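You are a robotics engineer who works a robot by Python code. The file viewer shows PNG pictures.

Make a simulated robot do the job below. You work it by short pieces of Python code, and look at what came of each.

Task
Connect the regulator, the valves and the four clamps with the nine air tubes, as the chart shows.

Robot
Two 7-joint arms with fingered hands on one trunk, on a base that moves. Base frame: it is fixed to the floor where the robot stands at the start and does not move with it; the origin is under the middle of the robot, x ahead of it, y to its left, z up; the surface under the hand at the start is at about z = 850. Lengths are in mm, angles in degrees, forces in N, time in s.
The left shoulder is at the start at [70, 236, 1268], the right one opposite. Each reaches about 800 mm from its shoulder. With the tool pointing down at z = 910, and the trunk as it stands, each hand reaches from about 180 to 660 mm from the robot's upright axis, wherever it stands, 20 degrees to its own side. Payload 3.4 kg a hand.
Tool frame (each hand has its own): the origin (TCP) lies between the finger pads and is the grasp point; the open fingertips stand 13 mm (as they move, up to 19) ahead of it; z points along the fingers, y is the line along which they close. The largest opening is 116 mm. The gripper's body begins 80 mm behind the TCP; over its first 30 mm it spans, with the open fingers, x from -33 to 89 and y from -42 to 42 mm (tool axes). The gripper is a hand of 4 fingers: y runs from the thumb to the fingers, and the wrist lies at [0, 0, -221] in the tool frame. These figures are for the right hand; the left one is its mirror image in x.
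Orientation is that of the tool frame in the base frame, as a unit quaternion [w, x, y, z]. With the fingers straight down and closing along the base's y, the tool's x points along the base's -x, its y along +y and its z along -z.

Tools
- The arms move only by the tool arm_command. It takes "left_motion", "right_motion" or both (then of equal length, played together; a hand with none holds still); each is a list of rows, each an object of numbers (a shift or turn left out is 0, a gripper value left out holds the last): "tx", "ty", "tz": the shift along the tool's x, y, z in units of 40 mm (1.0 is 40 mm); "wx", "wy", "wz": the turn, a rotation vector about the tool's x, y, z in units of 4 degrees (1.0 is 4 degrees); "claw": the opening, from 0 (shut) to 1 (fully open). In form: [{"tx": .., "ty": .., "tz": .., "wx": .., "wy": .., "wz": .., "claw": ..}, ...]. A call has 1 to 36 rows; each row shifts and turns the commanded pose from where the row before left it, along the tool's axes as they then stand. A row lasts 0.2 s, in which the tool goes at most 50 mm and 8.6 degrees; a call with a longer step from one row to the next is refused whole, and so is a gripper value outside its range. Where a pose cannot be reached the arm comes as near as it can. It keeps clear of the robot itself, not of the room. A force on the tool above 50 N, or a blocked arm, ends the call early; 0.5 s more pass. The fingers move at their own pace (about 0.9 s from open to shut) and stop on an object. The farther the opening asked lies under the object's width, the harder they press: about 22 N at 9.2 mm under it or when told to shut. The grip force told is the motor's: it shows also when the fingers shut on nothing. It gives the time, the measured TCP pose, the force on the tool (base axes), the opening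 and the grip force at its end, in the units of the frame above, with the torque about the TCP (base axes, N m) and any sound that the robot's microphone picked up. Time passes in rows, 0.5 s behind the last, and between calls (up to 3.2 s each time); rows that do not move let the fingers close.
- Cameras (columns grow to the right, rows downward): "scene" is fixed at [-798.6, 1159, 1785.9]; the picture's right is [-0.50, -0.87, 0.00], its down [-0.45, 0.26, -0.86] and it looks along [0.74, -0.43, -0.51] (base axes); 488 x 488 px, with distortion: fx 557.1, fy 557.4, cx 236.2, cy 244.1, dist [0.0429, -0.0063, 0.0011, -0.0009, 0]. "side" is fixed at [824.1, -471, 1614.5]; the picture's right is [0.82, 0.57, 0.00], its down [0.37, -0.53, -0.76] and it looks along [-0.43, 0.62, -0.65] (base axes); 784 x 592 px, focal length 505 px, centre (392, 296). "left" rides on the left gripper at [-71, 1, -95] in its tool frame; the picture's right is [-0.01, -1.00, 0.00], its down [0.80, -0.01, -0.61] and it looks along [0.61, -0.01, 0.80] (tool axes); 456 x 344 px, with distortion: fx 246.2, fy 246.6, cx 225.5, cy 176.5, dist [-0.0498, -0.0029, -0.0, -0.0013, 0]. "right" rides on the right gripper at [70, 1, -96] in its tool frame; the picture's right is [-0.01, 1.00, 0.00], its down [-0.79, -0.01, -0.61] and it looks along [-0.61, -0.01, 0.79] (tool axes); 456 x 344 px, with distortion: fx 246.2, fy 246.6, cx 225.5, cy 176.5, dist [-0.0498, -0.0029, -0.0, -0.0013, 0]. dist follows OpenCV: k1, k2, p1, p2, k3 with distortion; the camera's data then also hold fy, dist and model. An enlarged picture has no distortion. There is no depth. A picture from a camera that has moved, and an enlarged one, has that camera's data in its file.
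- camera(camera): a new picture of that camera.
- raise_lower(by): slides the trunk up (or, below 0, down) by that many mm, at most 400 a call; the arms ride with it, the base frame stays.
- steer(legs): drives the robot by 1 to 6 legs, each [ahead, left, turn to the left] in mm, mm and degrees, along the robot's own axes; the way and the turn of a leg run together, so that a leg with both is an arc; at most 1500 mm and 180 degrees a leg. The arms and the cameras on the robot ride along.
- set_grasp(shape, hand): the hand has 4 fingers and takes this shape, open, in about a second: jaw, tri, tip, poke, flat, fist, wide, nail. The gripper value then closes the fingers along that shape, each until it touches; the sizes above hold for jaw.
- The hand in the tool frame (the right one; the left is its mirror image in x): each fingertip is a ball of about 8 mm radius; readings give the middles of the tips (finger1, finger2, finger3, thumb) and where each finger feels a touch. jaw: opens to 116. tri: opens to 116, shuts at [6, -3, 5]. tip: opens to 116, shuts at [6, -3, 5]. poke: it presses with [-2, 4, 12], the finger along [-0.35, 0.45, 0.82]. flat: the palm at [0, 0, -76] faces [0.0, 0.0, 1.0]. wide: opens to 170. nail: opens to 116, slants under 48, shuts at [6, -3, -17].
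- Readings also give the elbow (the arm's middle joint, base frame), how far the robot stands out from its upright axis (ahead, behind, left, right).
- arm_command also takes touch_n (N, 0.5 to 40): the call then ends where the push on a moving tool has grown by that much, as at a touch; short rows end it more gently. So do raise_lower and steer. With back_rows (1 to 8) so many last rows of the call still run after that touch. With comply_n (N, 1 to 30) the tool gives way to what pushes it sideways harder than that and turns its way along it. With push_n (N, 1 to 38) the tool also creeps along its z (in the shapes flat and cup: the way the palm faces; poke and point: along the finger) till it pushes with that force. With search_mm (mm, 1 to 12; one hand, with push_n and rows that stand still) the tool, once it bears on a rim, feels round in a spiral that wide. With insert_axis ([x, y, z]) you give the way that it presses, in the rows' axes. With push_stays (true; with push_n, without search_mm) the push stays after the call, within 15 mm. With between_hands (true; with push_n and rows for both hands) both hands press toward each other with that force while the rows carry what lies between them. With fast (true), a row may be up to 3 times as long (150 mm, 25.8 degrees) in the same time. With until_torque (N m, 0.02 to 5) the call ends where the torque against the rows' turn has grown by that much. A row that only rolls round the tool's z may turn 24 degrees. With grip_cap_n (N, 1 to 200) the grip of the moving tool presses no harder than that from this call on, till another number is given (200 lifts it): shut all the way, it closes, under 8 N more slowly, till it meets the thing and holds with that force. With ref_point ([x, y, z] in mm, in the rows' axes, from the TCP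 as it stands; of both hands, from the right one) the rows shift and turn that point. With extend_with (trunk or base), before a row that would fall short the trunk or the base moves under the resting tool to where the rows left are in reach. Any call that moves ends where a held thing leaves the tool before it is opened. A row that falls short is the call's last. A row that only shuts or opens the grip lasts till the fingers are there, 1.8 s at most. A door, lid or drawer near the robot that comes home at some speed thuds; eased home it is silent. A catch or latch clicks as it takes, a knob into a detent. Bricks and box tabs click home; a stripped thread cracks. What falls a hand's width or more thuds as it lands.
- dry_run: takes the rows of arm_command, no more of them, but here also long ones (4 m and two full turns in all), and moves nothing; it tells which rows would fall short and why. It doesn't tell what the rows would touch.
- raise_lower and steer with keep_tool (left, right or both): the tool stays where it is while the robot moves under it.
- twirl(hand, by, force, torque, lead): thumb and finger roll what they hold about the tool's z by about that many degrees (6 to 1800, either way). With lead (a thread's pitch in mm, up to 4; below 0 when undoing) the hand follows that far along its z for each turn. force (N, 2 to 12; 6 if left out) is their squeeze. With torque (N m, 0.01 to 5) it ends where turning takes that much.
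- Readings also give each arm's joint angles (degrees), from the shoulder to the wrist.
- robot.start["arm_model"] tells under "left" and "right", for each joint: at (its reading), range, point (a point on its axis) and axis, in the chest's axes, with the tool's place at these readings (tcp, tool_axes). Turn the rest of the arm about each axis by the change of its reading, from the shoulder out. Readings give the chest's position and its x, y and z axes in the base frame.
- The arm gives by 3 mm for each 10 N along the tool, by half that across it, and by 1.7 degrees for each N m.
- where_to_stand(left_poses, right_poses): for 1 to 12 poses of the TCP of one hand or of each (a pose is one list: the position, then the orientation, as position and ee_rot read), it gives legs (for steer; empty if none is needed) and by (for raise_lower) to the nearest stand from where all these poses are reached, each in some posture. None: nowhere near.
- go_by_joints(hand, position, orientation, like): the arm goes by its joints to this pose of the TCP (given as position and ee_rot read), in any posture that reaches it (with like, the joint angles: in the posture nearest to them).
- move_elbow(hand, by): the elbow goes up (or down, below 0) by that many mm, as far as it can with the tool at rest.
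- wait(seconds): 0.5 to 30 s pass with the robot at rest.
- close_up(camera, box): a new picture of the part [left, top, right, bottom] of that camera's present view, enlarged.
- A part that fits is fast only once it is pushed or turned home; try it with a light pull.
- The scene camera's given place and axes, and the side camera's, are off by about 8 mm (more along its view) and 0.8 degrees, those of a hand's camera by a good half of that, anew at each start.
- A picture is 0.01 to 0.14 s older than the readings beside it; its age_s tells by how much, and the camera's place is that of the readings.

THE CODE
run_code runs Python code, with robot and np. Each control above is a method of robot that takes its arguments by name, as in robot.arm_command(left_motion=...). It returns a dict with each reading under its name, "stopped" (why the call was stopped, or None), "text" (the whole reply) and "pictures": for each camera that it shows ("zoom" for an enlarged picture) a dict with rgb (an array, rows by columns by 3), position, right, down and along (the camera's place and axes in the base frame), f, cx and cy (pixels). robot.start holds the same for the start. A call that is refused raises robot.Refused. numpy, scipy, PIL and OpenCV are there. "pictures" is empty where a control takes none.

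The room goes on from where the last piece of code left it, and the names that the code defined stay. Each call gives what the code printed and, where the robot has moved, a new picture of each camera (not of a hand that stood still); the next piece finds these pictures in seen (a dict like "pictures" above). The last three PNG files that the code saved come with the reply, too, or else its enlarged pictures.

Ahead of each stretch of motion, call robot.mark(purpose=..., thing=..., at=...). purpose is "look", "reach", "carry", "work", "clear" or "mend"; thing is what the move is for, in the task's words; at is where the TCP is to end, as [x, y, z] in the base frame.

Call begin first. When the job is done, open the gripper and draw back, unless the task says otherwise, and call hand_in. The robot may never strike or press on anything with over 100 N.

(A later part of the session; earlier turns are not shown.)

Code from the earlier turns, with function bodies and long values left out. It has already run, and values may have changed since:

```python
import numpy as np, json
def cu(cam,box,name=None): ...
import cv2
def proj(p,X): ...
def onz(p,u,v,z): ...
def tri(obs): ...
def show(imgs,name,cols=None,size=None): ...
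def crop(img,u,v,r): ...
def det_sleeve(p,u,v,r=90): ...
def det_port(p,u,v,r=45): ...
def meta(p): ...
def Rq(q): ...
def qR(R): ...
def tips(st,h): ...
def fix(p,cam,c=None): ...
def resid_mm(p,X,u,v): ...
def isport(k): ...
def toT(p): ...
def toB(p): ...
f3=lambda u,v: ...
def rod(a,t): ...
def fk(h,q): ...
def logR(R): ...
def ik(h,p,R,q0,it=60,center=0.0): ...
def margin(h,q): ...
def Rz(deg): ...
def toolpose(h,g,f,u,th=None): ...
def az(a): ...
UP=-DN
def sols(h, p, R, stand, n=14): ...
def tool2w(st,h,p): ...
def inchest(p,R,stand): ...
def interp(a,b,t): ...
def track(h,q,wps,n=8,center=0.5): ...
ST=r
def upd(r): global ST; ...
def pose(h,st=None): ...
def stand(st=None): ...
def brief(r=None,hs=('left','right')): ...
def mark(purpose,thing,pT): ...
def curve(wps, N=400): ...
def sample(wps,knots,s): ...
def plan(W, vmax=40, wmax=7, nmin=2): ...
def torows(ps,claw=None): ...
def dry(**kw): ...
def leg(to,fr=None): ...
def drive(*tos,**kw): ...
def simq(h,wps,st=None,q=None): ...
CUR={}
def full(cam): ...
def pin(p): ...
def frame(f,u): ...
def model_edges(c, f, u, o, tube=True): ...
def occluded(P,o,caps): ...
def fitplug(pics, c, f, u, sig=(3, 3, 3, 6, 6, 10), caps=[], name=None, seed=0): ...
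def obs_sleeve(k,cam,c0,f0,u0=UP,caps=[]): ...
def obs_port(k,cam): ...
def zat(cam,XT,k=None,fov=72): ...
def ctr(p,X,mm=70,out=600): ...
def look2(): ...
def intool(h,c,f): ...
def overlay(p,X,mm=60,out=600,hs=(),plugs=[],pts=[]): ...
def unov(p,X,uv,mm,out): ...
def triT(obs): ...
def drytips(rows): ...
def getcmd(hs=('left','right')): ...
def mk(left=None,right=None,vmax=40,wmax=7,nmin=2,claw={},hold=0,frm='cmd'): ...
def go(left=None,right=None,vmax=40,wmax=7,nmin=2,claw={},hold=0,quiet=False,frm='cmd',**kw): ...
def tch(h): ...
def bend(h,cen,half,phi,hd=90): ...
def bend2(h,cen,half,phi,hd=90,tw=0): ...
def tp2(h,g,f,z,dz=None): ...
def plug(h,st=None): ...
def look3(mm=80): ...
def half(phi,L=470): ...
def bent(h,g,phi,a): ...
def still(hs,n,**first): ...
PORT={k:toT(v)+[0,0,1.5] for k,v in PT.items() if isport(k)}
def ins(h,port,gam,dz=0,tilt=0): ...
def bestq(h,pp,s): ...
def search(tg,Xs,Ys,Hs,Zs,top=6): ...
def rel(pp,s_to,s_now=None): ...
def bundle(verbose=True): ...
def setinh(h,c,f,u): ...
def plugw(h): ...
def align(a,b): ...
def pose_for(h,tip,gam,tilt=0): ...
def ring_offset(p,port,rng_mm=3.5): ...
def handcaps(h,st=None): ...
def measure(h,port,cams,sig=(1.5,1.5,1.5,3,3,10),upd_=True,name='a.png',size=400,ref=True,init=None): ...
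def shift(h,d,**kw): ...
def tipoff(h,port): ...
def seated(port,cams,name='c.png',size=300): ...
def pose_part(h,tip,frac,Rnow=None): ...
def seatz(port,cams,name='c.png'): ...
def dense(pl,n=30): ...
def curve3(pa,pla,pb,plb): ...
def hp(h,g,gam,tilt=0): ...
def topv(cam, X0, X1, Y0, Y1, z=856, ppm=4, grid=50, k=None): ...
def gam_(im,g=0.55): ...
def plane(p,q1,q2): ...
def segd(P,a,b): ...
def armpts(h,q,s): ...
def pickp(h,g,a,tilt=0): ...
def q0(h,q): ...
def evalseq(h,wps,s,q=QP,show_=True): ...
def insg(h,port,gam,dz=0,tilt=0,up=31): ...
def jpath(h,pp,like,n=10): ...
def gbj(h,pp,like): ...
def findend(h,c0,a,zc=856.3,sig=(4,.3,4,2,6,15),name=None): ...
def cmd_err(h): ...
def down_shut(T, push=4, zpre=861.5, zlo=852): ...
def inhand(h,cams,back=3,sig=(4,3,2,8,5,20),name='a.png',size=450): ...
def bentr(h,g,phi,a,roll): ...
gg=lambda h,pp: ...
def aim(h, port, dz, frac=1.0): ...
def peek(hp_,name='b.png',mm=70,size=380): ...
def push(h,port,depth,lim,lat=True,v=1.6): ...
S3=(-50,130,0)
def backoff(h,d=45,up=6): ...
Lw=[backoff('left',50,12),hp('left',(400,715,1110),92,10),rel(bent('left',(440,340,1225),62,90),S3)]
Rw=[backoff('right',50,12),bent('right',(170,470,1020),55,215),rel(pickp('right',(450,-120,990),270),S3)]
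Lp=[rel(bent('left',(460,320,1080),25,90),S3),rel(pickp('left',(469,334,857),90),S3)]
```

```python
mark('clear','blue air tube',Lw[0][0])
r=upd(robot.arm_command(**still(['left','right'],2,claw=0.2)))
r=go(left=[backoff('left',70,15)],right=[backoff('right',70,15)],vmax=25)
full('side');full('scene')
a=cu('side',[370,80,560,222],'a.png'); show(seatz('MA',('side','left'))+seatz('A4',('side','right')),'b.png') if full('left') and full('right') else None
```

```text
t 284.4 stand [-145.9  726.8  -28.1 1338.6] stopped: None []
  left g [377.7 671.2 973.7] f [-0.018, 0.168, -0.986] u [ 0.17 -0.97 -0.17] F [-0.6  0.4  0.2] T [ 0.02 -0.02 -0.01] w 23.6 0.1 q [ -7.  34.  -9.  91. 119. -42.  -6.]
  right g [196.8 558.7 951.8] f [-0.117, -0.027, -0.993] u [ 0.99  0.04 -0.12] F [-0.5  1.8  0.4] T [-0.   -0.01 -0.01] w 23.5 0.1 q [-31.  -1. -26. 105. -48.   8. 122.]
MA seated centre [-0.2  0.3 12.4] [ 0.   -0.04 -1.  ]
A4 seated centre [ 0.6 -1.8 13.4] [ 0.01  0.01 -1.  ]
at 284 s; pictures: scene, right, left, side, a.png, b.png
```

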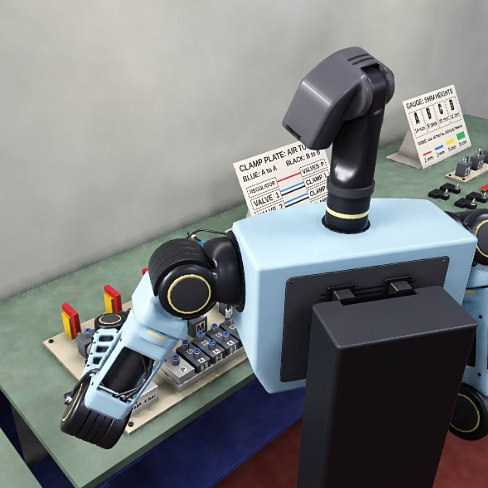

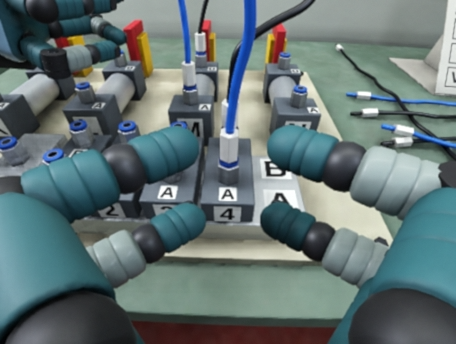

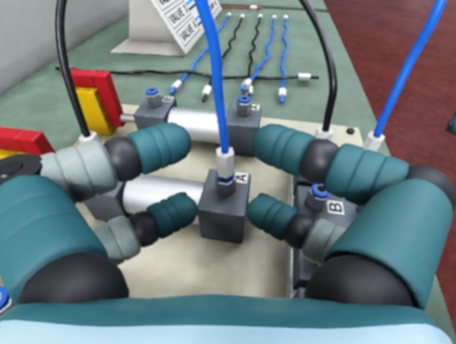

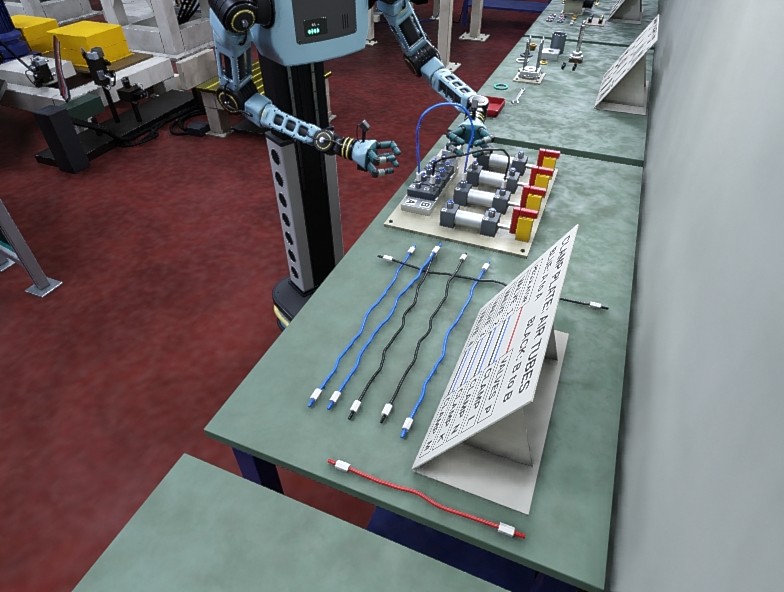

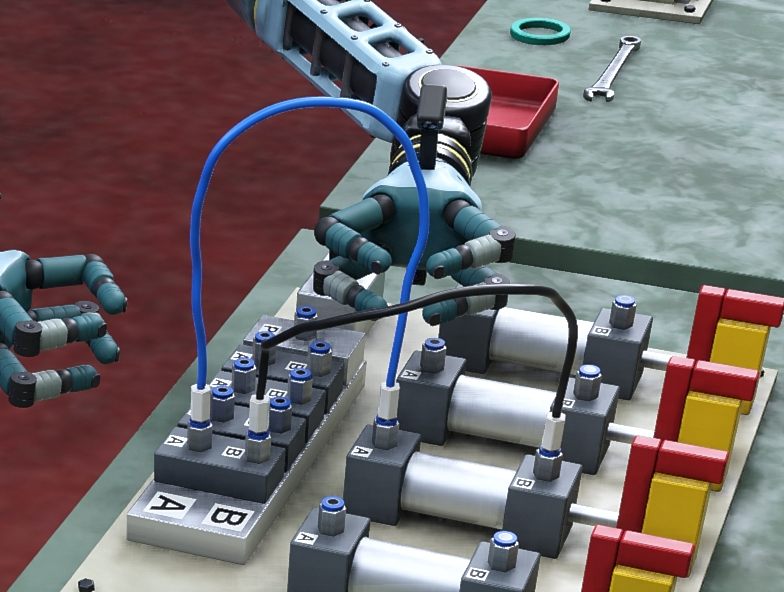

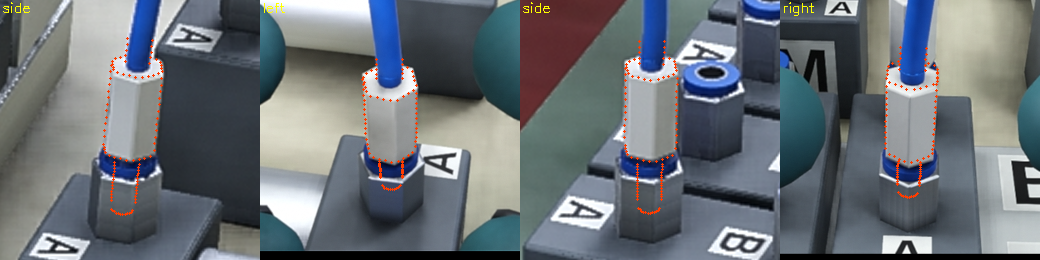

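```python
mark('reach','black air tube',pickp('left',(469,334,857),90)[0])
Lw=[hp('left',(395,705,1110),90,10),rel(bent('left',(440,340,1215),62,90),S3)]
Rw=[bent('right',(165,460,1010),55,218),rel(pickp('right',(450,-120,990),270),S3)]
d=dry(left=Lw,right=Rw)
if 'short' not in d['text']:
    r=go(left=Lw,right=Rw,vmax=45)
    print(toT(ST['left_elbow']),toT(ST['right_elbow']))
```

```text
17 rows; every row is in reach
left fingertips at the last pose, as now bent (base frame): [[239.0, 729.0, 1250.0], [243.0, 746.0, 1216.0], [205.0, 757.0, 1216.0], [201.0, 740.0, 1250.0]]
right fingertips at the last pose, as now bent (base frame): [[141.0, 335.0, 992.0], [131.0, 298.0, 992.0], [93.0, 308.0, 992.0], [103.0, 345.0, 992.0]]
t 288.4 stand [-145.9  726.8  -28.1 1342.3] stopped: None []
  left g [ 385.1  680.5 1215.4] f [0.222, 0.413, -0.883] u [-0.42 -0.78 -0.47] F [ 0.   0.  -0.4] T [-0.03 -0.01  0.  ] w 23.9 0.0 q [ 41.  52. -24.  92. 118. -86.  28.]
  right g [176.7 269.6 991.2] f [-0.474, -0.881, -0.001] u [-0.  0. -1.] F [-0.5  0.   0.1] T [-0.   -0.02  0.01] w 23.2 0.0 q [  94.   42. -122.   89.   94.  -61.   45.]
[ 241.78 1018.43 1225.6 ] [ -81.08  236.6  1340.6 ]
at 288 s; pictures: scene, right, left, side
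```

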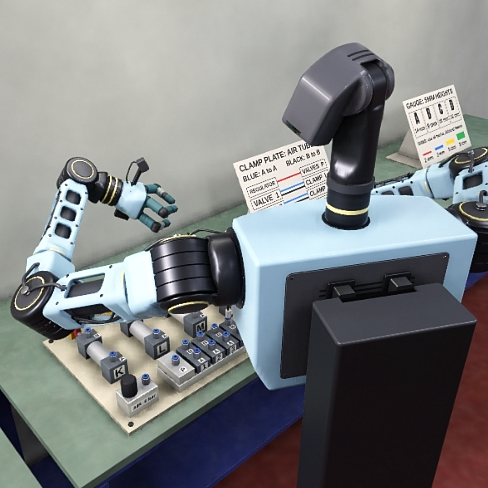

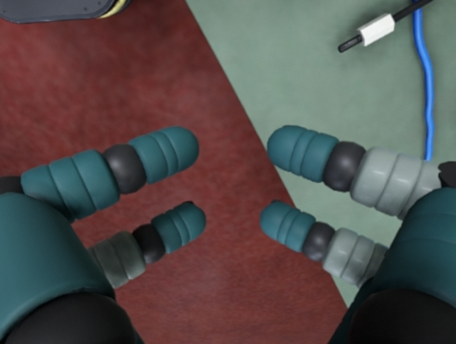

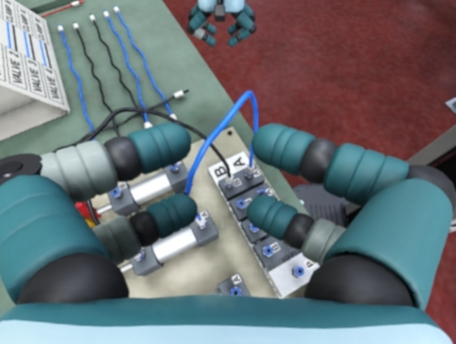

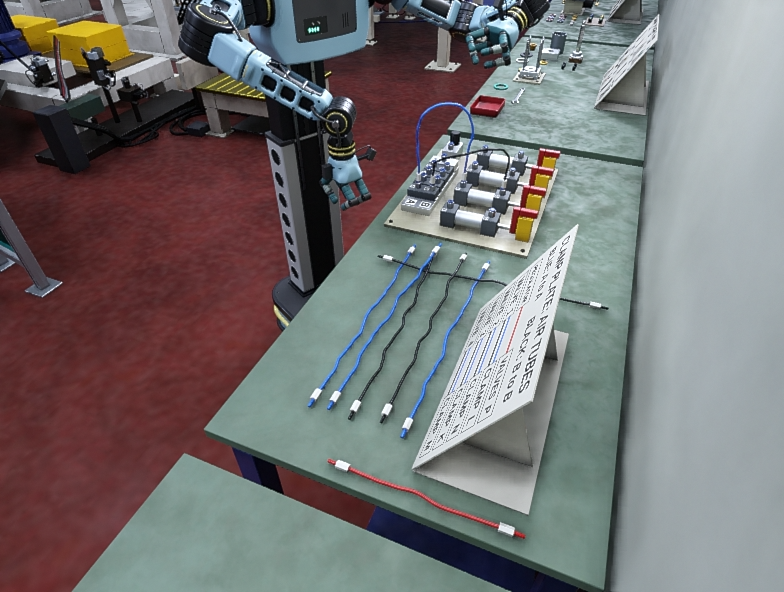

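```python
from scipy.interpolate import BSpline
KN=np.r_[[0]*3,np.linspace(0,1,6),[1]*3]; BB=BSpline.design_matrix(np.linspace(0,1,60),KN,3).toarray()  # 8 control points
LOOPS={}
def ridge(im,col,w):
    f=im.astype(np.float32)
    if col=='blue': m=np.clip((np.minimum(f[...,2]-f[...,0]-45,(f[...,2]-f[...,1]-20)*1.5))/30,0,1)
    elif col=='red': m=np.clip((f[...,0]-np.maximum(f[...,1],f[...,2])-70)/30,0,1)
    else: m=np.clip((70-f.max(2))/30,0,1)
    k=cv2.getStructuringElement(cv2.MORPH_ELLIPSE,(2*int(w)+3,)*2); return cv2.morphologyEx(m,cv2.MORPH_TOPHAT,k)
def loopviews(cams):
    V=[]
    for cam in cams:
        full(cam); p=zat(cam,np.array([390,660,1020.]),k={'side':3.2,'scene':2.4}[cam]) if cam in('side','scene') else CUR[cam]
        P=fix(p,cam); V.append((cam,P))
    return V
def fitloop(pa,pb,col,V,L=470,init=None,seed=0):
    A=PORT[pa]+[0,0,23];B=PORT[pb]+[0,0,23]; sp=np.linalg.norm(B-A); H=np.sqrt(max(L*L-sp*sp,1))*0.47; e=(B-A)/sp; n=np.cross(UP,e)
    M=[]
    for cam,P in V:
        w=6*P['f']/np.linalg.norm(toB((A+B)/2+[0,0,120])-P['position']); m=ridge(P['rgb'],col,w*1.3)
        M.append([cv2.GaussianBlur(m,(0,0),s*w)*s**.7 for s in (3,1.2,.45)])
    def curves(X):
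        base=np.array([A,A+[0,0,25],A+[0,0,H*.6]-e*5,A+e*sp*.2+[0,0,H*1.05],A+e*sp*.8+[0,0,H*1.05],B+[0,0,H*.6]+e*5,B+[0,0,25],B])
        C=np.repeat(base[None],len(X),0); C[:,2:6]+=X[:,:12].reshape(-1,4,3)*18*L/470
        h=(C[...,2]-A[2]); a=X[:,12:13]*0.5*np.clip(h/H,0,1)**.5; C=C+(h*np.sin(a))[...,None]*n+(h*(np.cos(a)-1))[...,None]*UP
        return np.einsum('ij,kjl->kil',BB,C)
    rg=np.random.default_rng(seed); mu=np.zeros(13) if init is None else init; Cv=np.eye(13)
    for it in range(36):
        X=rg.multivariate_normal(mu,Cv,500); Cs=curves(X); sc=np.zeros(len(X))
        for (cam,P),m in zip(V,M):
            uv=proj(P,toB(Cs.reshape(-1,3))).reshape(len(X),-1,2).astype(np.float32); sc+=np.sqrt(cv2.remap(m[min(2,it//12)],uv[...,0],uv[...,1],cv2.INTER_LINEAR)+.01).sum(1)
        ln=np.linalg.norm(np.diff(Cs,axis=1),axis=2).sum(1); sc-=((ln-L)/10)**2+0.12*(X**2).sum(1)
        E=X[np.argsort(-sc)[:45]]; mu=E.mean(0); Cv=np.cov(E.T)*1.25+0.003*np.eye(13)
    c=curves(mu[None])[0]; LOOPS[pa+pb]=c; print(pa,pb,'len',round(np.linalg.norm(np.diff(c,axis=0),axis=1).sum()),c[6:-5:8].round().tolist()); return c
def showloops(V,name='a.png'):
    t=[]
    for cam,P in V:
        s=600/P['rgb'].shape[0]; im=cv2.resize(P['rgb'],None,fx=s,fy=s,interpolation=cv2.INTER_CUBIC)
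        for c in LOOPS.values():
            for u,v in proj(P,toB(c))*s:
                if abs(u)<5000 and abs(v)<5000: cv2.circle(im,(int(u),int(v)),1,(255,255,0),-1)
        t.append(im)
    show(t,name)
V=loopviews(('side','left')); fitloop('A4','MA','blue',V); fitloop('B4','MB','black',V); showloops(V)
```

```text
A4 MA len 471 [[269.0, 557.0, 1002.0], [271.0, 549.0, 1082.0], [290.0, 559.0, 1127.0], [326.0, 581.0, 1141.0], [366.0, 603.0, 1132.0], [393.0, 612.0, 1090.0], [392.0, 609.0, 999.0]]
B4 MB len 470 [[333.0, 527.0, 960.0], [374.0, 476.0, 935.0], [408.0, 453.0, 896.0], [448.0, 442.0, 883.0], [499.0, 448.0, 902.0], [536.0, 488.0, 936.0], [516.0, 568.0, 960.0]]
at 288 s; pictures: a.png
```

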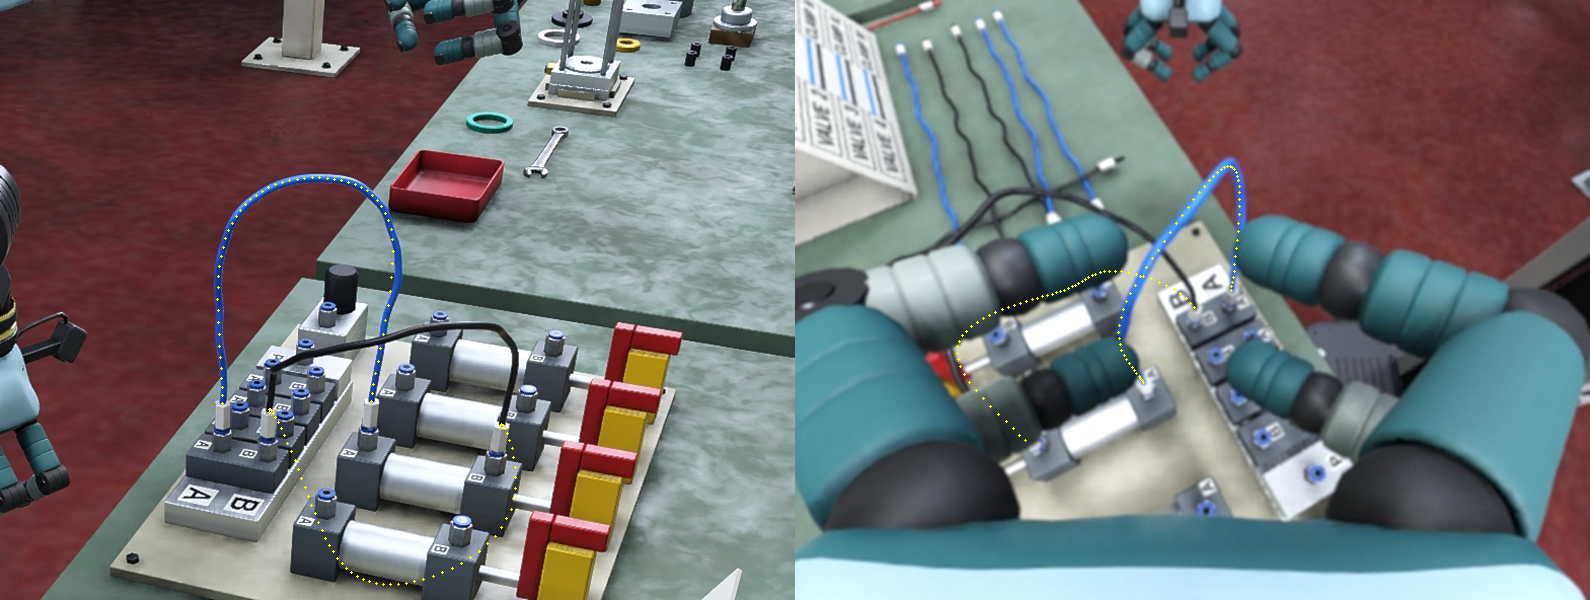

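```python
from scipy.interpolate import splprep,splev
def polyl(P,n=60):
    P=np.array(P,float); tck,u=splprep(P.T,s=0,k=min(3,len(P)-1)); return np.array(splev(np.linspace(0,1,n),tck)).T
LOOPS['B4MB']=polyl([PORT['B4']+[0,0,23],(318,545,980),(331,515,1011),(363,490,1039),(411,469,1067),(450,477,1082),(493,517,1077),(506,587,1022),PORT['MB']+[0,0,23]])
def handsph(h,pp,op=11.):
    p,R=pp; sx=1 if h=='right' else -1; S=[]
    for x in (-19,19):
        for s in (-1,1):
            t=np.array([x,s*(8+op),-17.]);kn=np.array([x,s*(50+0.6*(8+op)),-43.]);ba=np.array([x,s*28,-76.])
            for a in np.linspace(0,1,6): S.append((*(t+(kn-t)*a),8+2.5*a))
            for a in (.33,.66,1): S.append((*(kn+(ba-kn)*a),11))
    for x in (-10,10):
        for y in (-18,18): S.append((x,y,-100,25))
    for z in (-125,-150,-175): S.append((0,0,z,33))
    S+=[(0,0,-221,46),(sx*45,0,-125,12),(sx*60,0,-112,12),(sx*75,0,-100,16),(-sx*40,0,-125,16)]
    S=np.array(S,float); return p+S[:,:3]@R.T,S[:,3]
def armsph(h,q,s):
    P,_=armpts(h,q,s); return np.vstack([np.linspace(P[1],P[3],6),np.linspace(P[3],P[5],8)]),np.r_[[60]*6,np.linspace(55,42,8)]
def clear(C,rad,skip=()):
    best=(1e9,None,None)
    for k,c in LOOPS.items():
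        if k in skip: continue
        D=np.linalg.norm(C[:,None]-c[None],axis=2)-rad[:,None]-3; i,j=np.unravel_index(D.argmin(),D.shape)
        if D[i,j]<best[0]: best=(round(float(D[i,j])),k,c[j].round().tolist(),int(i))
    return best
def pathclear(h,P,s=None,q=None,op=11.,skip=()):
    s=s or stand(); q=np.array(ST[h+'_joint angles']) if q is None else q; bh=ba=(1e9,)
    for i,pp in enumerate(P):
        q,e,_=ik(h,*inchest(*pp,s),q,it=15,center=.5); a=clear(*handsph(h,pp,op),skip)+(i,); b=clear(*armsph(h,q,s),skip)+(i,)
        if a[0]<bh[0]: bh=a
        if b[0]<ba[0]: ba=b
    print(h,'hand',bh,'arm',ba,'q',q.round()); return q
def driveclear(to,n=25):
    s0=stand(); L=leg(to,s0); a=np.radians(L[2]); out={}
    for h in ('left','right'):
        pc=inchest(*pose(h),s0); q=np.array(ST[h+'_joint angles']); best=(1e9,)
        for t in np.linspace(0,1,n):
            at=a*t; Vm=np.array([[np.sin(at),-(1-np.cos(at))],[1-np.cos(at),np.sin(at)]])/a if abs(a)>1e-4 else np.eye(2)*t
            d=Rz(s0[2])[:2,:2]@Vm@np.array(L[:2]); s=(s0[0]+d[0],s0[1]+d[1],s0[2]+L[2]*t,s0[3])
            pp=(Rz(s[2])@pc[0]+[s[0],s[1],s[3]],Rz(s[2])@pc[1])
            for c in (clear(*handsph(h,pp)),clear(*armsph(h,q,s))):
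                if c[0]<best[0]: best=c+(round(t,2),)
        print('drive',h,best)
driveclear(S3)
r=drive(S3)
Lw=[bent('left',(460,315,1060),22,90),pickp('left',(469,334,888),90)]; Rw=[pickp('right',(462,-120,940),270),pickp('right',(472,-120,888),270)]
d=dry(left=Lw,right=Rw); rows,P=mk(left=Lw,right=Rw); pathclear('left',P['left'])
```

```text
drive left (69, 'A4MA', [351.0, 596.0, 1137.0], 18, np.float64(0.25))
drive right (181, 'B4MB', [352.0, 497.0, 1031.0], 46, np.float64(0.0))
t 292.4 stand [ -49.3  134.1    0.4 1343.9] stopped: None []
  left g [ 439.5  343.9 1216. ] f [-0.004, 0.468, -0.884] u [ 0.01 -0.88 -0.47] F [-0.5 -0.5 -0.5] T [ 0.01 -0.   -0.02] w 23.9 0.2 q [ 41.  52. -24.  92. 118. -86.  28.]
  right g [ 452.6 -115.3  989.6] f [0.006, -1.0, -0.003] u [ 0.  0. -1.] F [-1.6  0.5  0.1] T [ 0.01 -0.01  0.02] w 23.2 0.1 q [  94.   42. -122.   89.   94.  -61.   45.]
13 rows; every row is in reach
left fingertips at the last pose, as now bent (base frame): [[411.0, 397.0, 890.0], [403.0, 434.0, 889.0], [364.0, 426.0, 890.0], [373.0, 389.0, 890.0]]
right fingertips at the last pose, as now bent (base frame): [[498.0, 30.0, 889.0], [506.0, -7.0, 889.0], [467.0, -16.0, 889.0], [459.0, 21.0, 889.0]]
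left hand (95, 'B4MB', [435.0, 471.0, 1077.0], 47, 9) arm (62, 'A4MA', [287.0, 556.0, 1123.0], 5, 10) q [ 52.  26. -75.  64.  61. -73.  37.]
at 292 s; pictures: scene, right, left, side
```

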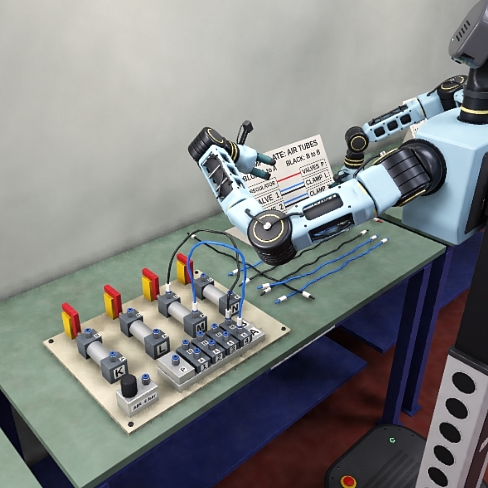

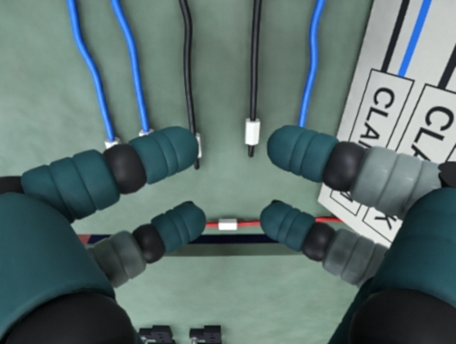

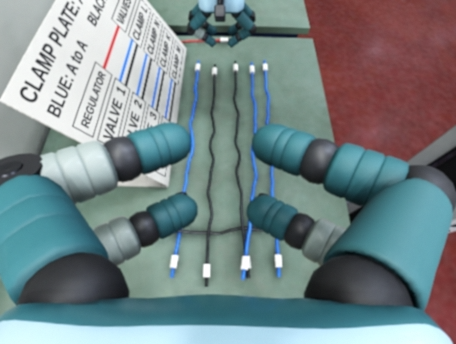

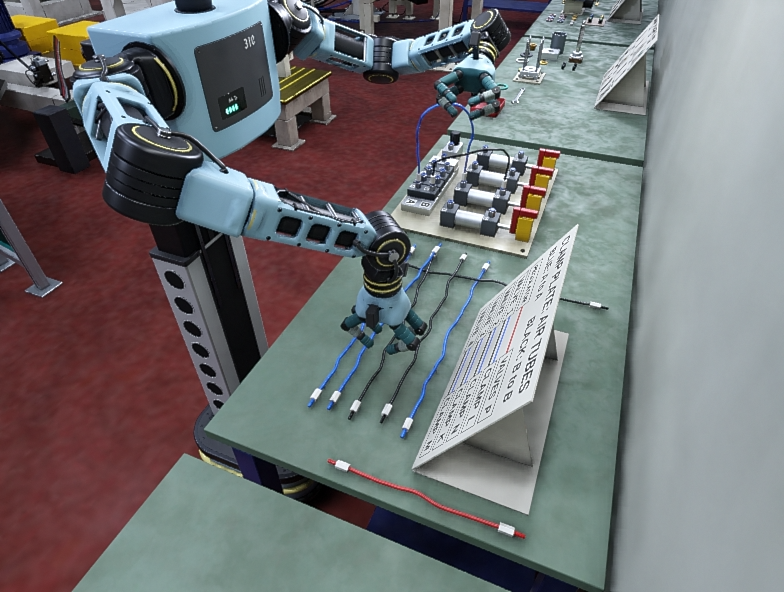

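```python
r=go(left=Lw,right=Rw,vmax=45)
def tubeat(p,c,a,back,z,col,rng_=9):
    pr,o,R=pin(p); w=6*p['f']/np.linalg.norm(c-o); m=cv2.GaussianBlur(ridge(p['rgb'],col,w*1.4),(0,0),w*.3); n=az(a+90); t=np.linspace(-rng_,rng_,73)
    G=np.array([[np.r_[(c-az(a)*(back+k))[:2],z]+n*x for x in t] for k in (-2,0,2)]); uv=pr(G).astype(np.float32); v=cv2.remap(m,uv[...,0],uv[...,1],cv2.INTER_LINEAR).mean(0)
    k=v>0.7*v.max(); return np.r_[(c-az(a)*back)[:2],z]+n*(t[k]*v[k]).sum()/v[k].sum(),round(float(v.max()),2)
def plan_grip(h,c0,a,col,back=19,zs=(856,855),zc=856.3):
    cc,ff,uu,p=findend(h,c0,a,zc); a=np.degrees(np.arctan2(ff[1],ff[0]))
    g1,s1=tubeat(p,cc,a,back,zs[0],col,5); g2,s2=tubeat(p,cc,a,back+38,zs[1],col,11); d=g1-g2; ag=np.degrees(np.arctan2(d[1],d[0]))%360
    print('  grip',g1.round(1),g2.round(1),'az',round(ag,1),s1,s2)
    return g1,ag,overlay(p,cc-az(a)*28,130,600,plugs=[(cc,ff,uu)],pts=[g1,g2])
gl,al,t1=plan_grip('left',(469,353),90,'black',zs=(857,858)); gr,ar,t2=plan_grip('right',(472,-139),270,'black',zs=(856,854.5)); show([t1,t2],'a.png')
```

```text
t 296.0 stand [ -49.3  134.     0.4 1343.4] stopped: None []
  left g [468.1 333.3 888.4] f [0.006, 1.0, -0.004] u [-0. -0. -1.] F [-0.   0.3 -0.4] T [0.01 0.01 0.  ] w 23.9 0.1 q [ 48.  26. -67.  66.  55. -77.  36.]
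  right g [ 472.3 -120.3  887.4] f [0.006, -1.0, -0.003] u [ 0.  0. -1.] F [-0.   0.7  0.1] T [-0.   -0.01  0.05] w 23.2 0.1 q [  78.   32. -119.   67.   94.  -53.   37.]
left sleeve [469.8 353.5 856.3] az 90.1 fz -0.1
  grip [468.9 334.5 857. ] [470.  296.5 858. ] az 91.6 0.81 0.66
right sleeve [ 473.9 -142.8  856.3] az -89.6 fz -0.0
  grip [ 476.7 -123.8  856. ] [473.3 -85.8 854.5] az 275.1 0.86 0.53
at 296 s; pictures: scene, right, left, side, a.png
```

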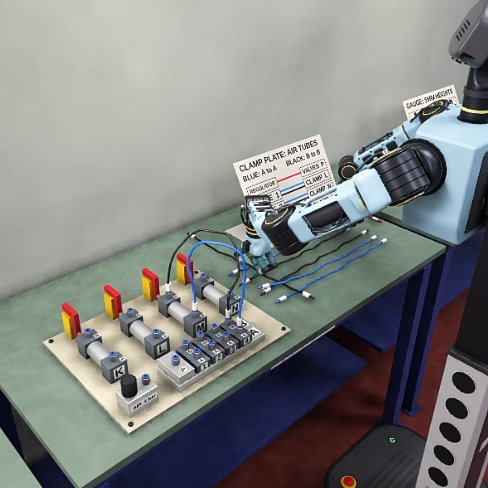

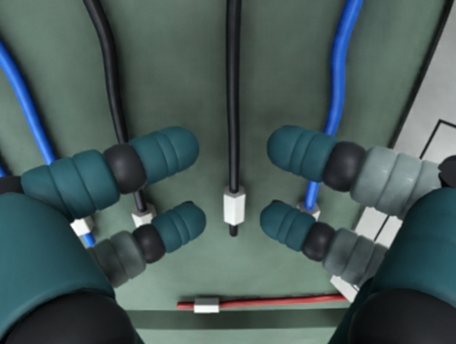

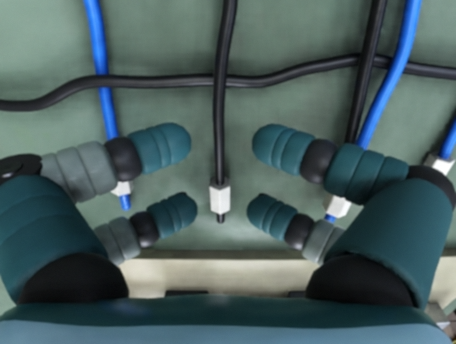

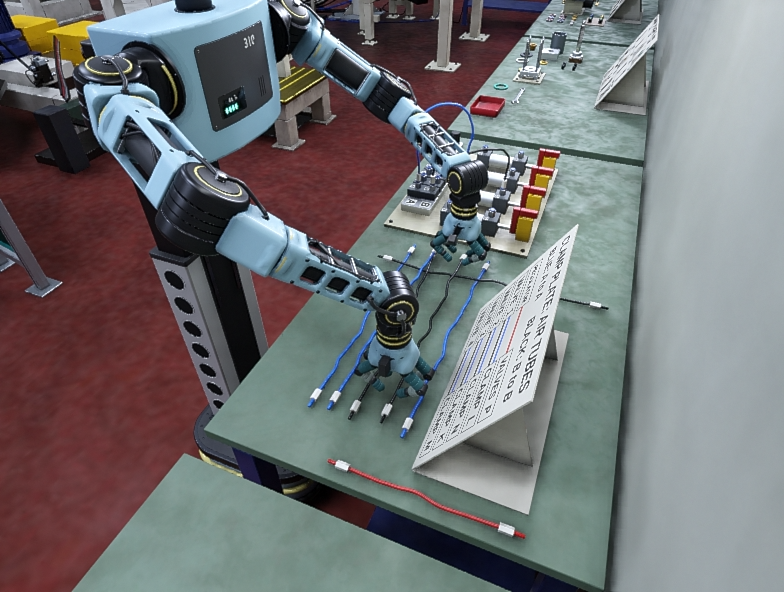

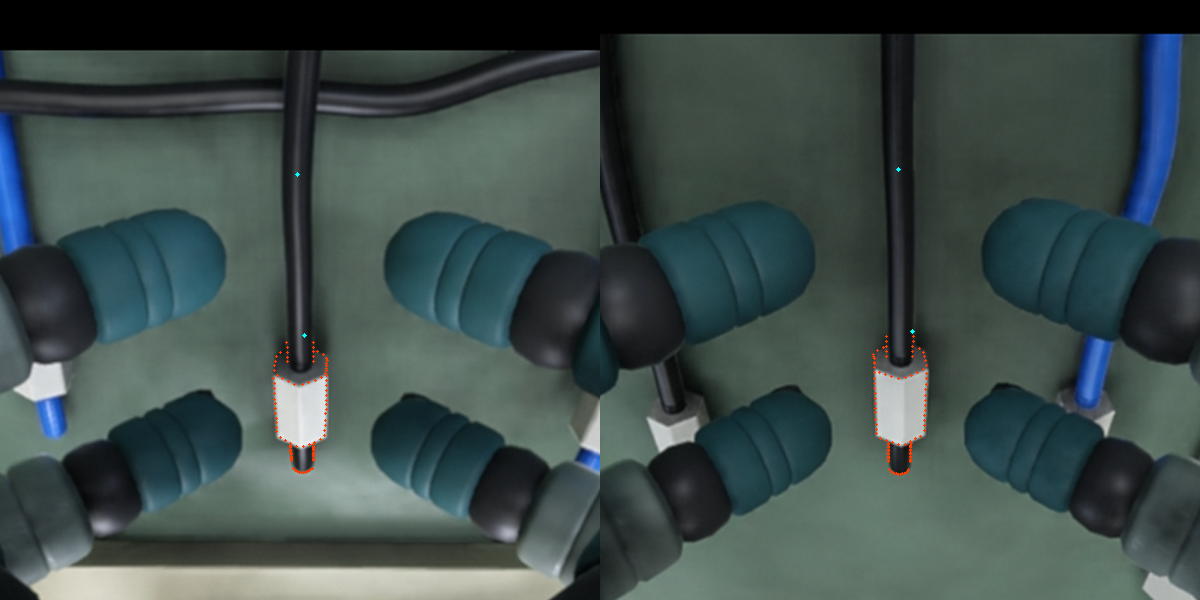

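```python
def plan_grip(h,c0,a,col,back=19.5,z2=855,zc=856.3):
    cc,ff,uu,p=findend(h,c0,a,zc); a=np.degrees(np.arctan2(ff[1],ff[0]))
    g1=cc-az(a)*back; g2,s2=tubeat(p,cc,a,back+38,z2,col,11); d=g1-g2; ag=np.degrees(np.arctan2(d[1],d[0]))%360
    print('  grip',g1.round(1),g2.round(1),'az',round(ag,1),s2)
    return g1,ag,overlay(p,cc-az(a)*28,130,600,plugs=[(cc,ff,uu)],pts=[g1,g2])
def down_shut(T,push=4,z=859.5):
    r=go(**{h:[pickp(h,[g[0],g[1],z+8],a),pickp(h,[g[0],g[1],z],a)] for h,(g,a) in T.items()},vmax=12,quiet=True)
    rows=[{'tx':0.0}]*3+[{'tx':0.0,'claw':0.0}]+[{'tx':0.0}]*3
    r=upd(robot.arm_command(**{h+'_motion':rows for h in T},push_n=push)); brief(r,list(T)); return r
r=down_shut({'left':((469.8,334.0),90.3),'right':((473.8,-123.3),270.7)})
def lift(hs,dz=32,inw=2):
    C=getcmd(hs); return go(**{h:[(C[h][0]+[0,0,dz]-plug(h)[1]*inw,C[h][1])] for h in hs},vmax=9)
r=lift(['left','right'])
full('side');full('scene')
t=inhand('left',('left','side'),back=19,name=None,size=400)+inhand('right',('right','side'),back=19,name=None,size=400); show(t,'a.png',cols=4); print(ST['left_fingertips'],ST['right_fingertips'])
```

```text
t 299.8 stand [ -49.3  134.     0.4 1341.9] stopped: None ['left_touch: [-, [19.1, 5.0, -10.6], [23.0, -5.0, -14.1], [-19.0, -4.9, -8.1]]', 'right_touch: [-, [-20.3, 3.3, -10.4], [-20.6, -5.4, -12.5], -]']
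  left g [469.8 333.8 857.1] f [-0.003, 1.0, 0.0] u [ 0.  0. -1.] F [0.2 0.  2.9] T [ 0.01 -0.03  0.04] w 0.8 21.8 q [ 47.  22. -67.  58.  54. -73.  33.]
  right g [ 474.7 -123.5  857.2] f [0.016, -1.0, -0.002] u [-0.  0. -1.] F [ 0.  -0.1  2.9] T [-0.01 -0.02  0.  ] w 0.0 21.9 q [  73.   28. -120.   59.   97.  -50.   32.]
t 301.8 stand [ -49.3  134.     0.4 1343.7] stopped: None ['left_touch: [-, -, [23.4, -4.3, -16.6], -]', 'right_touch: [-, [-23.3, 3.6, -14.8], -, -]']
  left g [469.8 329.9 889.7] f [-0.003, 1.0, 0.003] u [ 0.  0. -1.] F [-0.5 -0.2 -0.6] T [ 0.03  0.   -0.03] w 0.0 10.4 q [ 48.  26. -66.  66.  54. -78.  36.]
  right g [ 474.2 -120.1  888.3] f [0.016, -1.0, -0.002] u [-0.  0. -1.] F [ 0.  -0.4 -0.4] T [-0.   -0.01 -0.02] w 0.0 10.1 q [  78.   32. -120.   67.   95.  -53.   36.]
left in hand [array([38.86, -2.84, -9.34]), array([ 0.97, -0.03,  0.24])]
right in hand [array([-39.99,   0.22, -15.77]), array([-1.  ,  0.01,  0.05])]
[[-18.4, 11.1, -16.1], [19.6, 9.1, -17.3], [19.3, -9.3, -17.5], [-19.6, -7.9, -15.7]] [[18.3, 7.7, -16.5], [-19.1, 8.3, -16.8], [-18.6, -7.8, -16.7], [18.9, -7.0, -17.1]]
at 303 s; pictures: scene, right, left, side, a.png
```

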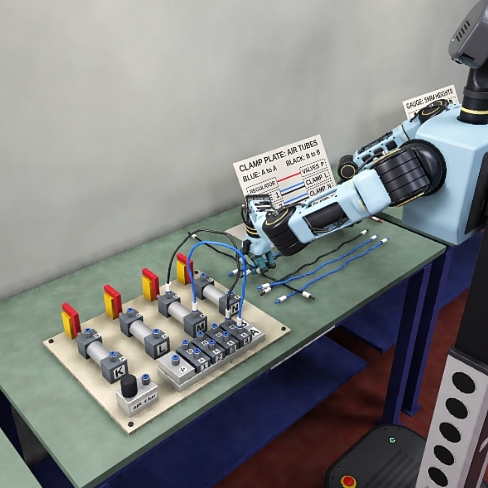

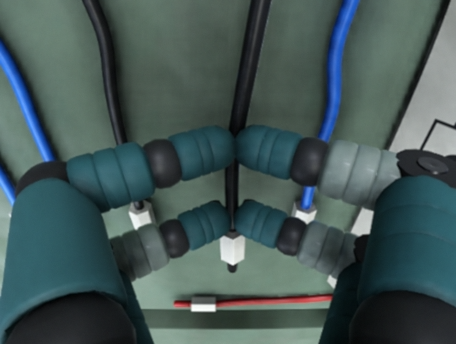

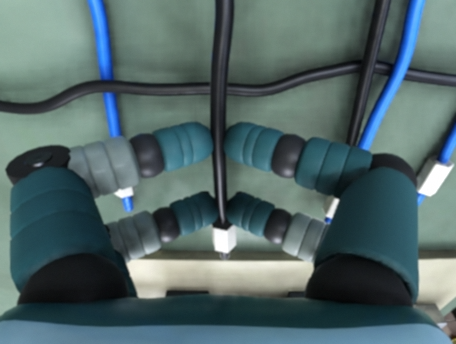

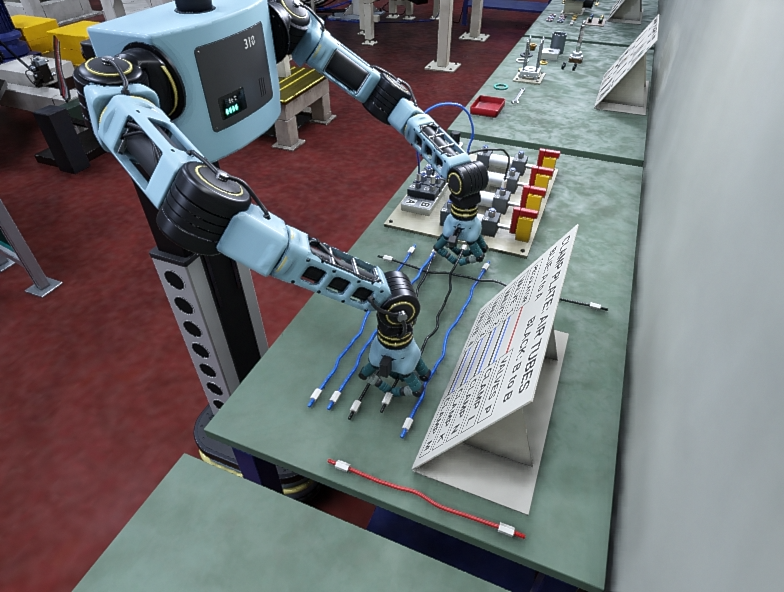

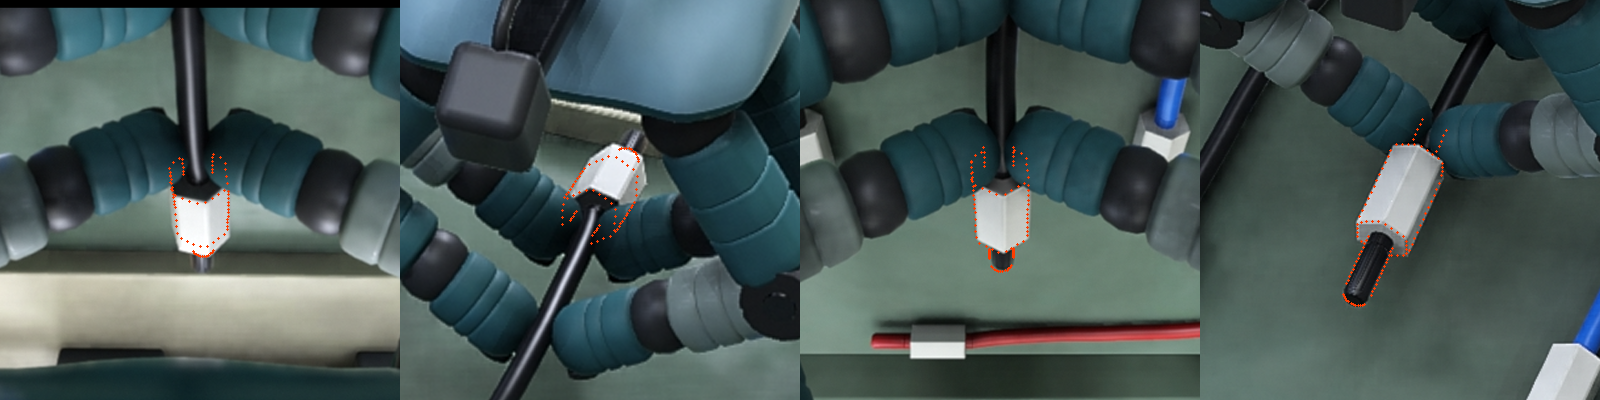

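```python
for gl,gr in [(90,180),(90,165),(100,170),(80,170)]:
    print(gl,gr); o=search([('left',insg('left','LB',gl,0,8)),('right',insg('right','B1',gr,0,6))],[-150,-110,-70,-30],[720,780,840,900],[-15,-25,-35],[1340],top=4)
```

```text
90 180
36 (-30, 840, -25, 1340) [([14.0, 25.0, -22.0, 69.0, 119.0, -55.0, -11.0], [255.0, 1081.0, 1103.0]), ([-23.0, 13.0, -42.0, 104.0, 71.0, 20.0, 16.0], [-165.0, 595.0, 1082.0])]
35 (-30, 840, -15, 1340) [([27.0, 14.0, -30.0, 55.0, 116.0, -59.0, -13.0], [248.0, 1063.0, 1112.0]), ([-27.0, 18.0, -40.0, 109.0, 74.0, 30.0, 16.0], [-142.0, 555.0, 1093.0])]
35 (-30, 840, -35, 1340) [([-0.0, 32.0, -10.0, 79.0, 124.0, -52.0, -12.0], [263.0, 1091.0, 1106.0]), ([-14.0, 12.0, -51.0, 99.0, 78.0, 18.0, 10.0], [-171.0, 605.0, 1071.0])]
34 (-70, 900, -35, 1340) [([16.0, 25.0, -15.0, 63.0, 120.0, -53.0, -12.0], [261.0, 1087.0, 1107.0]), ([-7.0, 11.0, -45.0, 95.0, 82.0, 10.0, 12.0], [-182.0, 646.0, 1067.0])]
90 165
32 (-30, 900, -35, 1340) [([8.0, 27.0, -16.0, 75.0, 120.0, -47.0, -10.0], [277.0, 1113.0, 1099.0]), ([-16.0, 9.0, -47.0, 98.0, 81.0, 28.0, 8.0], [-170.0, 679.0, 1072.0])]
31 (-30, 900, -25, 1340) [([21.0, 18.0, -26.0, 63.0, 116.0, -51.0, -11.0], [268.0, 1099.0, 1103.0]), ([-25.0, 8.0, -37.0, 104.0, 73.0, 29.0, 12.0], [-166.0, 676.0, 1083.0])]
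31 (-70, 900, -25, 1340) [([30.0, 14.0, -24.0, 47.0, 116.0, -57.0, -16.0], [256.0, 1069.0, 1122.0]), ([-16.0, 8.0, -41.0, 98.0, 83.0, 32.0, 7.0], [-166.0, 662.0, 1071.0])]
30 (-70, 900, -35, 1340) [([16.0, 25.0, -15.0, 63.0, 120.0, -53.0, -12.0], [261.0, 1087.0, 1107.0]), ([-6.0, 7.0, -52.0, 92.0, 89.0, 32.0, 5.0], [-167.0, 663.0, 1065.0])]
100 170
35 (-30, 900, -25, 1340) [([14.0, 19.0, -26.0, 72.0, 115.0, -37.0, -8.0], [243.0, 1115.0, 1092.0]), ([-24.0, 12.0, -37.0, 105.0, 74.0, 25.0, 14.0], [-169.0, 657.0, 1084.0])]
34 (-30, 900, -35, 1340) [([2.0, 26.0, -15.0, 83.0, 119.0, -34.0, -9.0], [253.0, 1126.0, 1092.0]), ([-17.0, 11.0, -45.0, 100.0, 79.0, 21.0, 10.0], [-176.0, 674.0, 1073.0])]
32 (-70, 900, -25, 1340) [([21.0, 16.0, -23.0, 61.0, 116.0, -43.0, -11.0], [228.0, 1090.0, 1103.0]), ([-17.0, 9.0, -38.0, 100.0, 81.0, 25.0, 9.0], [-172.0, 656.0, 1072.0])]
32 (-70, 900, -35, 1340) [([9.0, 25.0, -14.0, 73.0, 119.0, -39.0, -10.0], [235.0, 1104.0, 1096.0]), ([-6.0, 9.0, -50.0, 93.0, 88.0, 25.0, 6.0], [-174.0, 655.0, 1066.0])]
80 170
35 (-30, 900, -25, 1340) [([30.0, 16.0, -27.0, 49.0, 117.0, -64.0, -16.0], [296.0, 1074.0, 1122.0]), ([-24.0, 12.0, -37.0, 105.0, 74.0, 25.0, 14.0], [-169.0, 657.0, 1084.0])]
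34 (-30, 900, -35, 1340) [([16.0, 27.0, -19.0, 64.0, 120.0, -60.0, -13.0], [303.0, 1093.0, 1109.0]), ([-17.0, 11.0, -45.0, 100.0, 79.0, 21.0, 10.0], [-176.0, 674.0, 1073.0])]
32 (-70, 900, -35, 1340) [([26.0, 24.0, -18.0, 49.0, 120.0, -67.0, -17.0], [290.0, 1061.0, 1125.0]), ([-6.0, 9.0, -50.0, 93.0, 88.0, 25.0, 6.0], [-174.0, 655.0, 1066.0])]
31 (-30, 840, -25, 1340) [([23.0, 23.0, -24.0, 57.0, 119.0, -68.0, -15.0], [285.0, 1059.0, 1116.0]), ([-23.0, 8.0, -46.0, 101.0, 74.0, 32.0, 10.0], [-156.0, 616.0, 1080.0])]
at 303 s; pictures: none, as the robot has not moved
```

```python
a=cu('scene',[320,340,468,488]); b=cu('side',[170,380,330,500])
show([gam_(a['rgb']),gam_(b['rgb'])],'a.png',size=800)
```

```text
at 303 s; pictures: a.png
```

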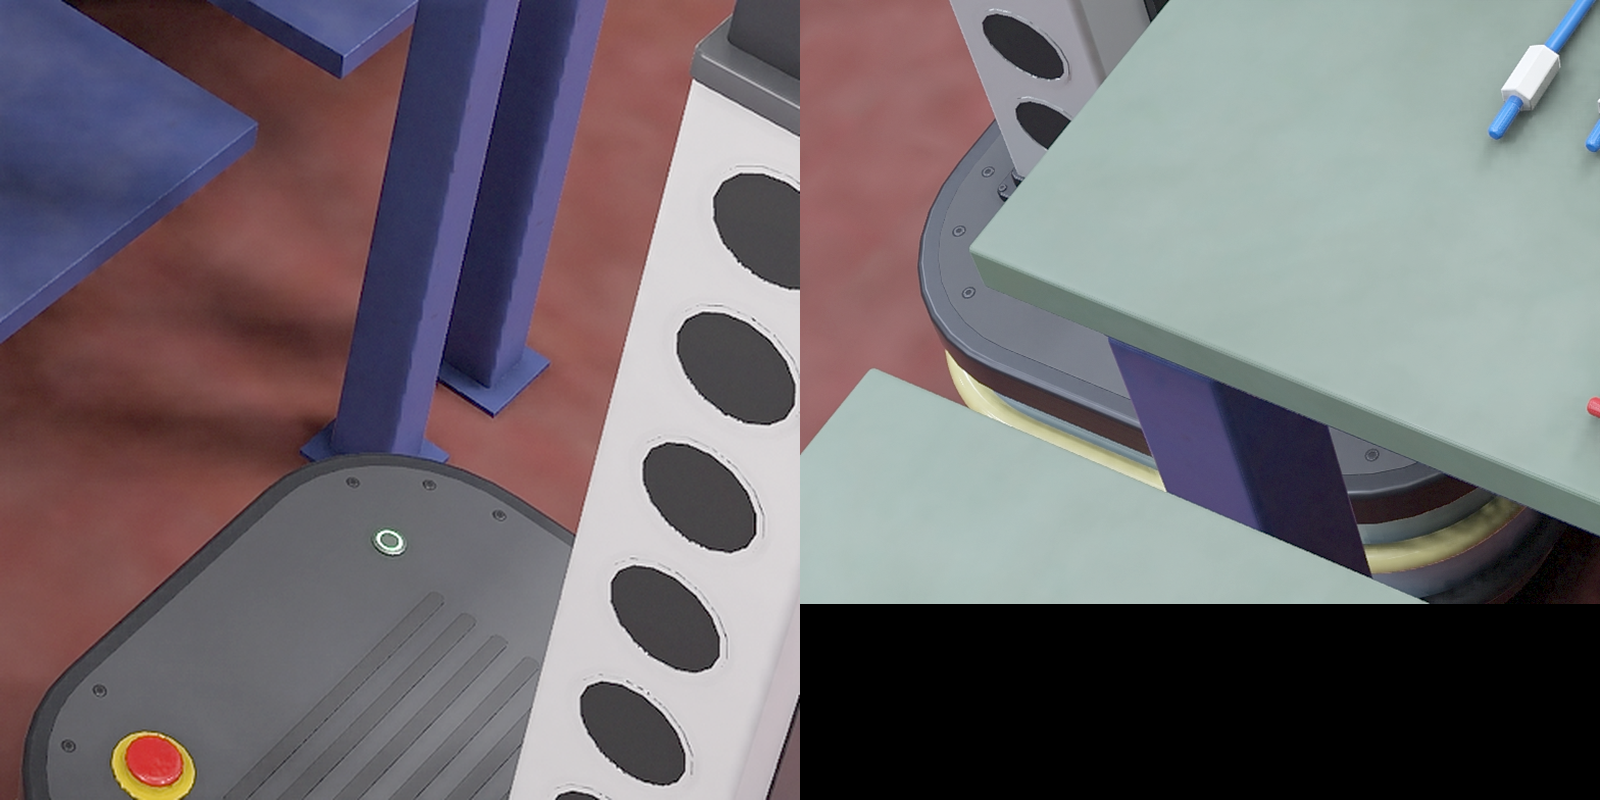

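```python
A=fix(a,'scene');B=fix(b,'side'); sa=488/800; sb=784/800
X,res=tri([(A,352*sa,483*sa),(B,(1371-800)*sb,454*sb)]);print('screw?',toT(X).round(),res)
X,res=tri([(A,430*sa,484*sa),(B,(1371-800)*sb,454*sb)]);print('screw?',toT(X).round(),res)
X,res=tri([(A,500*sa,514*sa),(B,(1371-800)*sb,454*sb)]);print('screw?',toT(X).round(),res)
print('feet',[toT(onz(A,u*sa,v*sa,4)).round() for u,v in [(300,456),(448,456),(493,415),(550,366)]])
s=stand()
for z in (230,280):
    print(z,[ (toT(onz(A,u*sa,v*sa,z))-[s[0],s[1],0]).round()[:2].tolist() for u,v in [(25,790),(40,700),(150,598),(270,485),(380,453),(480,480),(570,538)]])
    print(z,[ (toT(onz(B,(u-800)*sb,v*sb,z))-[s[0],s[1],0]).round()[:2].tolist() for u,v in [(990,125),(925,215),(920,290),(970,362),(1140,432),(1350,500),(1450,482)]])
```

```text
screw? [113. -33. 240.] [24.227489777803953, 24.22748977780391]
screw? [ 95. -48. 247.] [0.07016351563794505, 0.07016351563796806]
screw? [ 71. -54. 238.] [21.75593235644969, 21.75593235644965]
feet [array([ 272., -211.,    4.]), array([ 197., -294.,    4.]), array([ 196., -354.,    4.]), array([ 194., -431.,    4.])]
230 [[182.0, 177.0], [216.0, 122.0], [217.0, 12.0], [220.0, -118.0], [188.0, -194.0], [131.0, -224.0], [66.0, -225.0]]
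230 [[-228.0, -65.0], [-222.0, -139.0], [-188.0, -186.0], [-125.0, -215.0], [0.0, -215.0], [141.0, -204.0], [190.0, -172.0]]
280 [[161.0, 209.0], [194.0, 156.0], [196.0, 49.0], [198.0, -77.0], [167.0, -150.0], [111.0, -179.0], [48.0, -180.0]]
280 [[-193.0, -91.0], [-187.0, -162.0], [-154.0, -207.0], [-94.0, -236.0], [27.0, -235.0], [163.0, -225.0], [210.0, -194.0]]
at 303 s; pictures: none, as the robot has not moved
```

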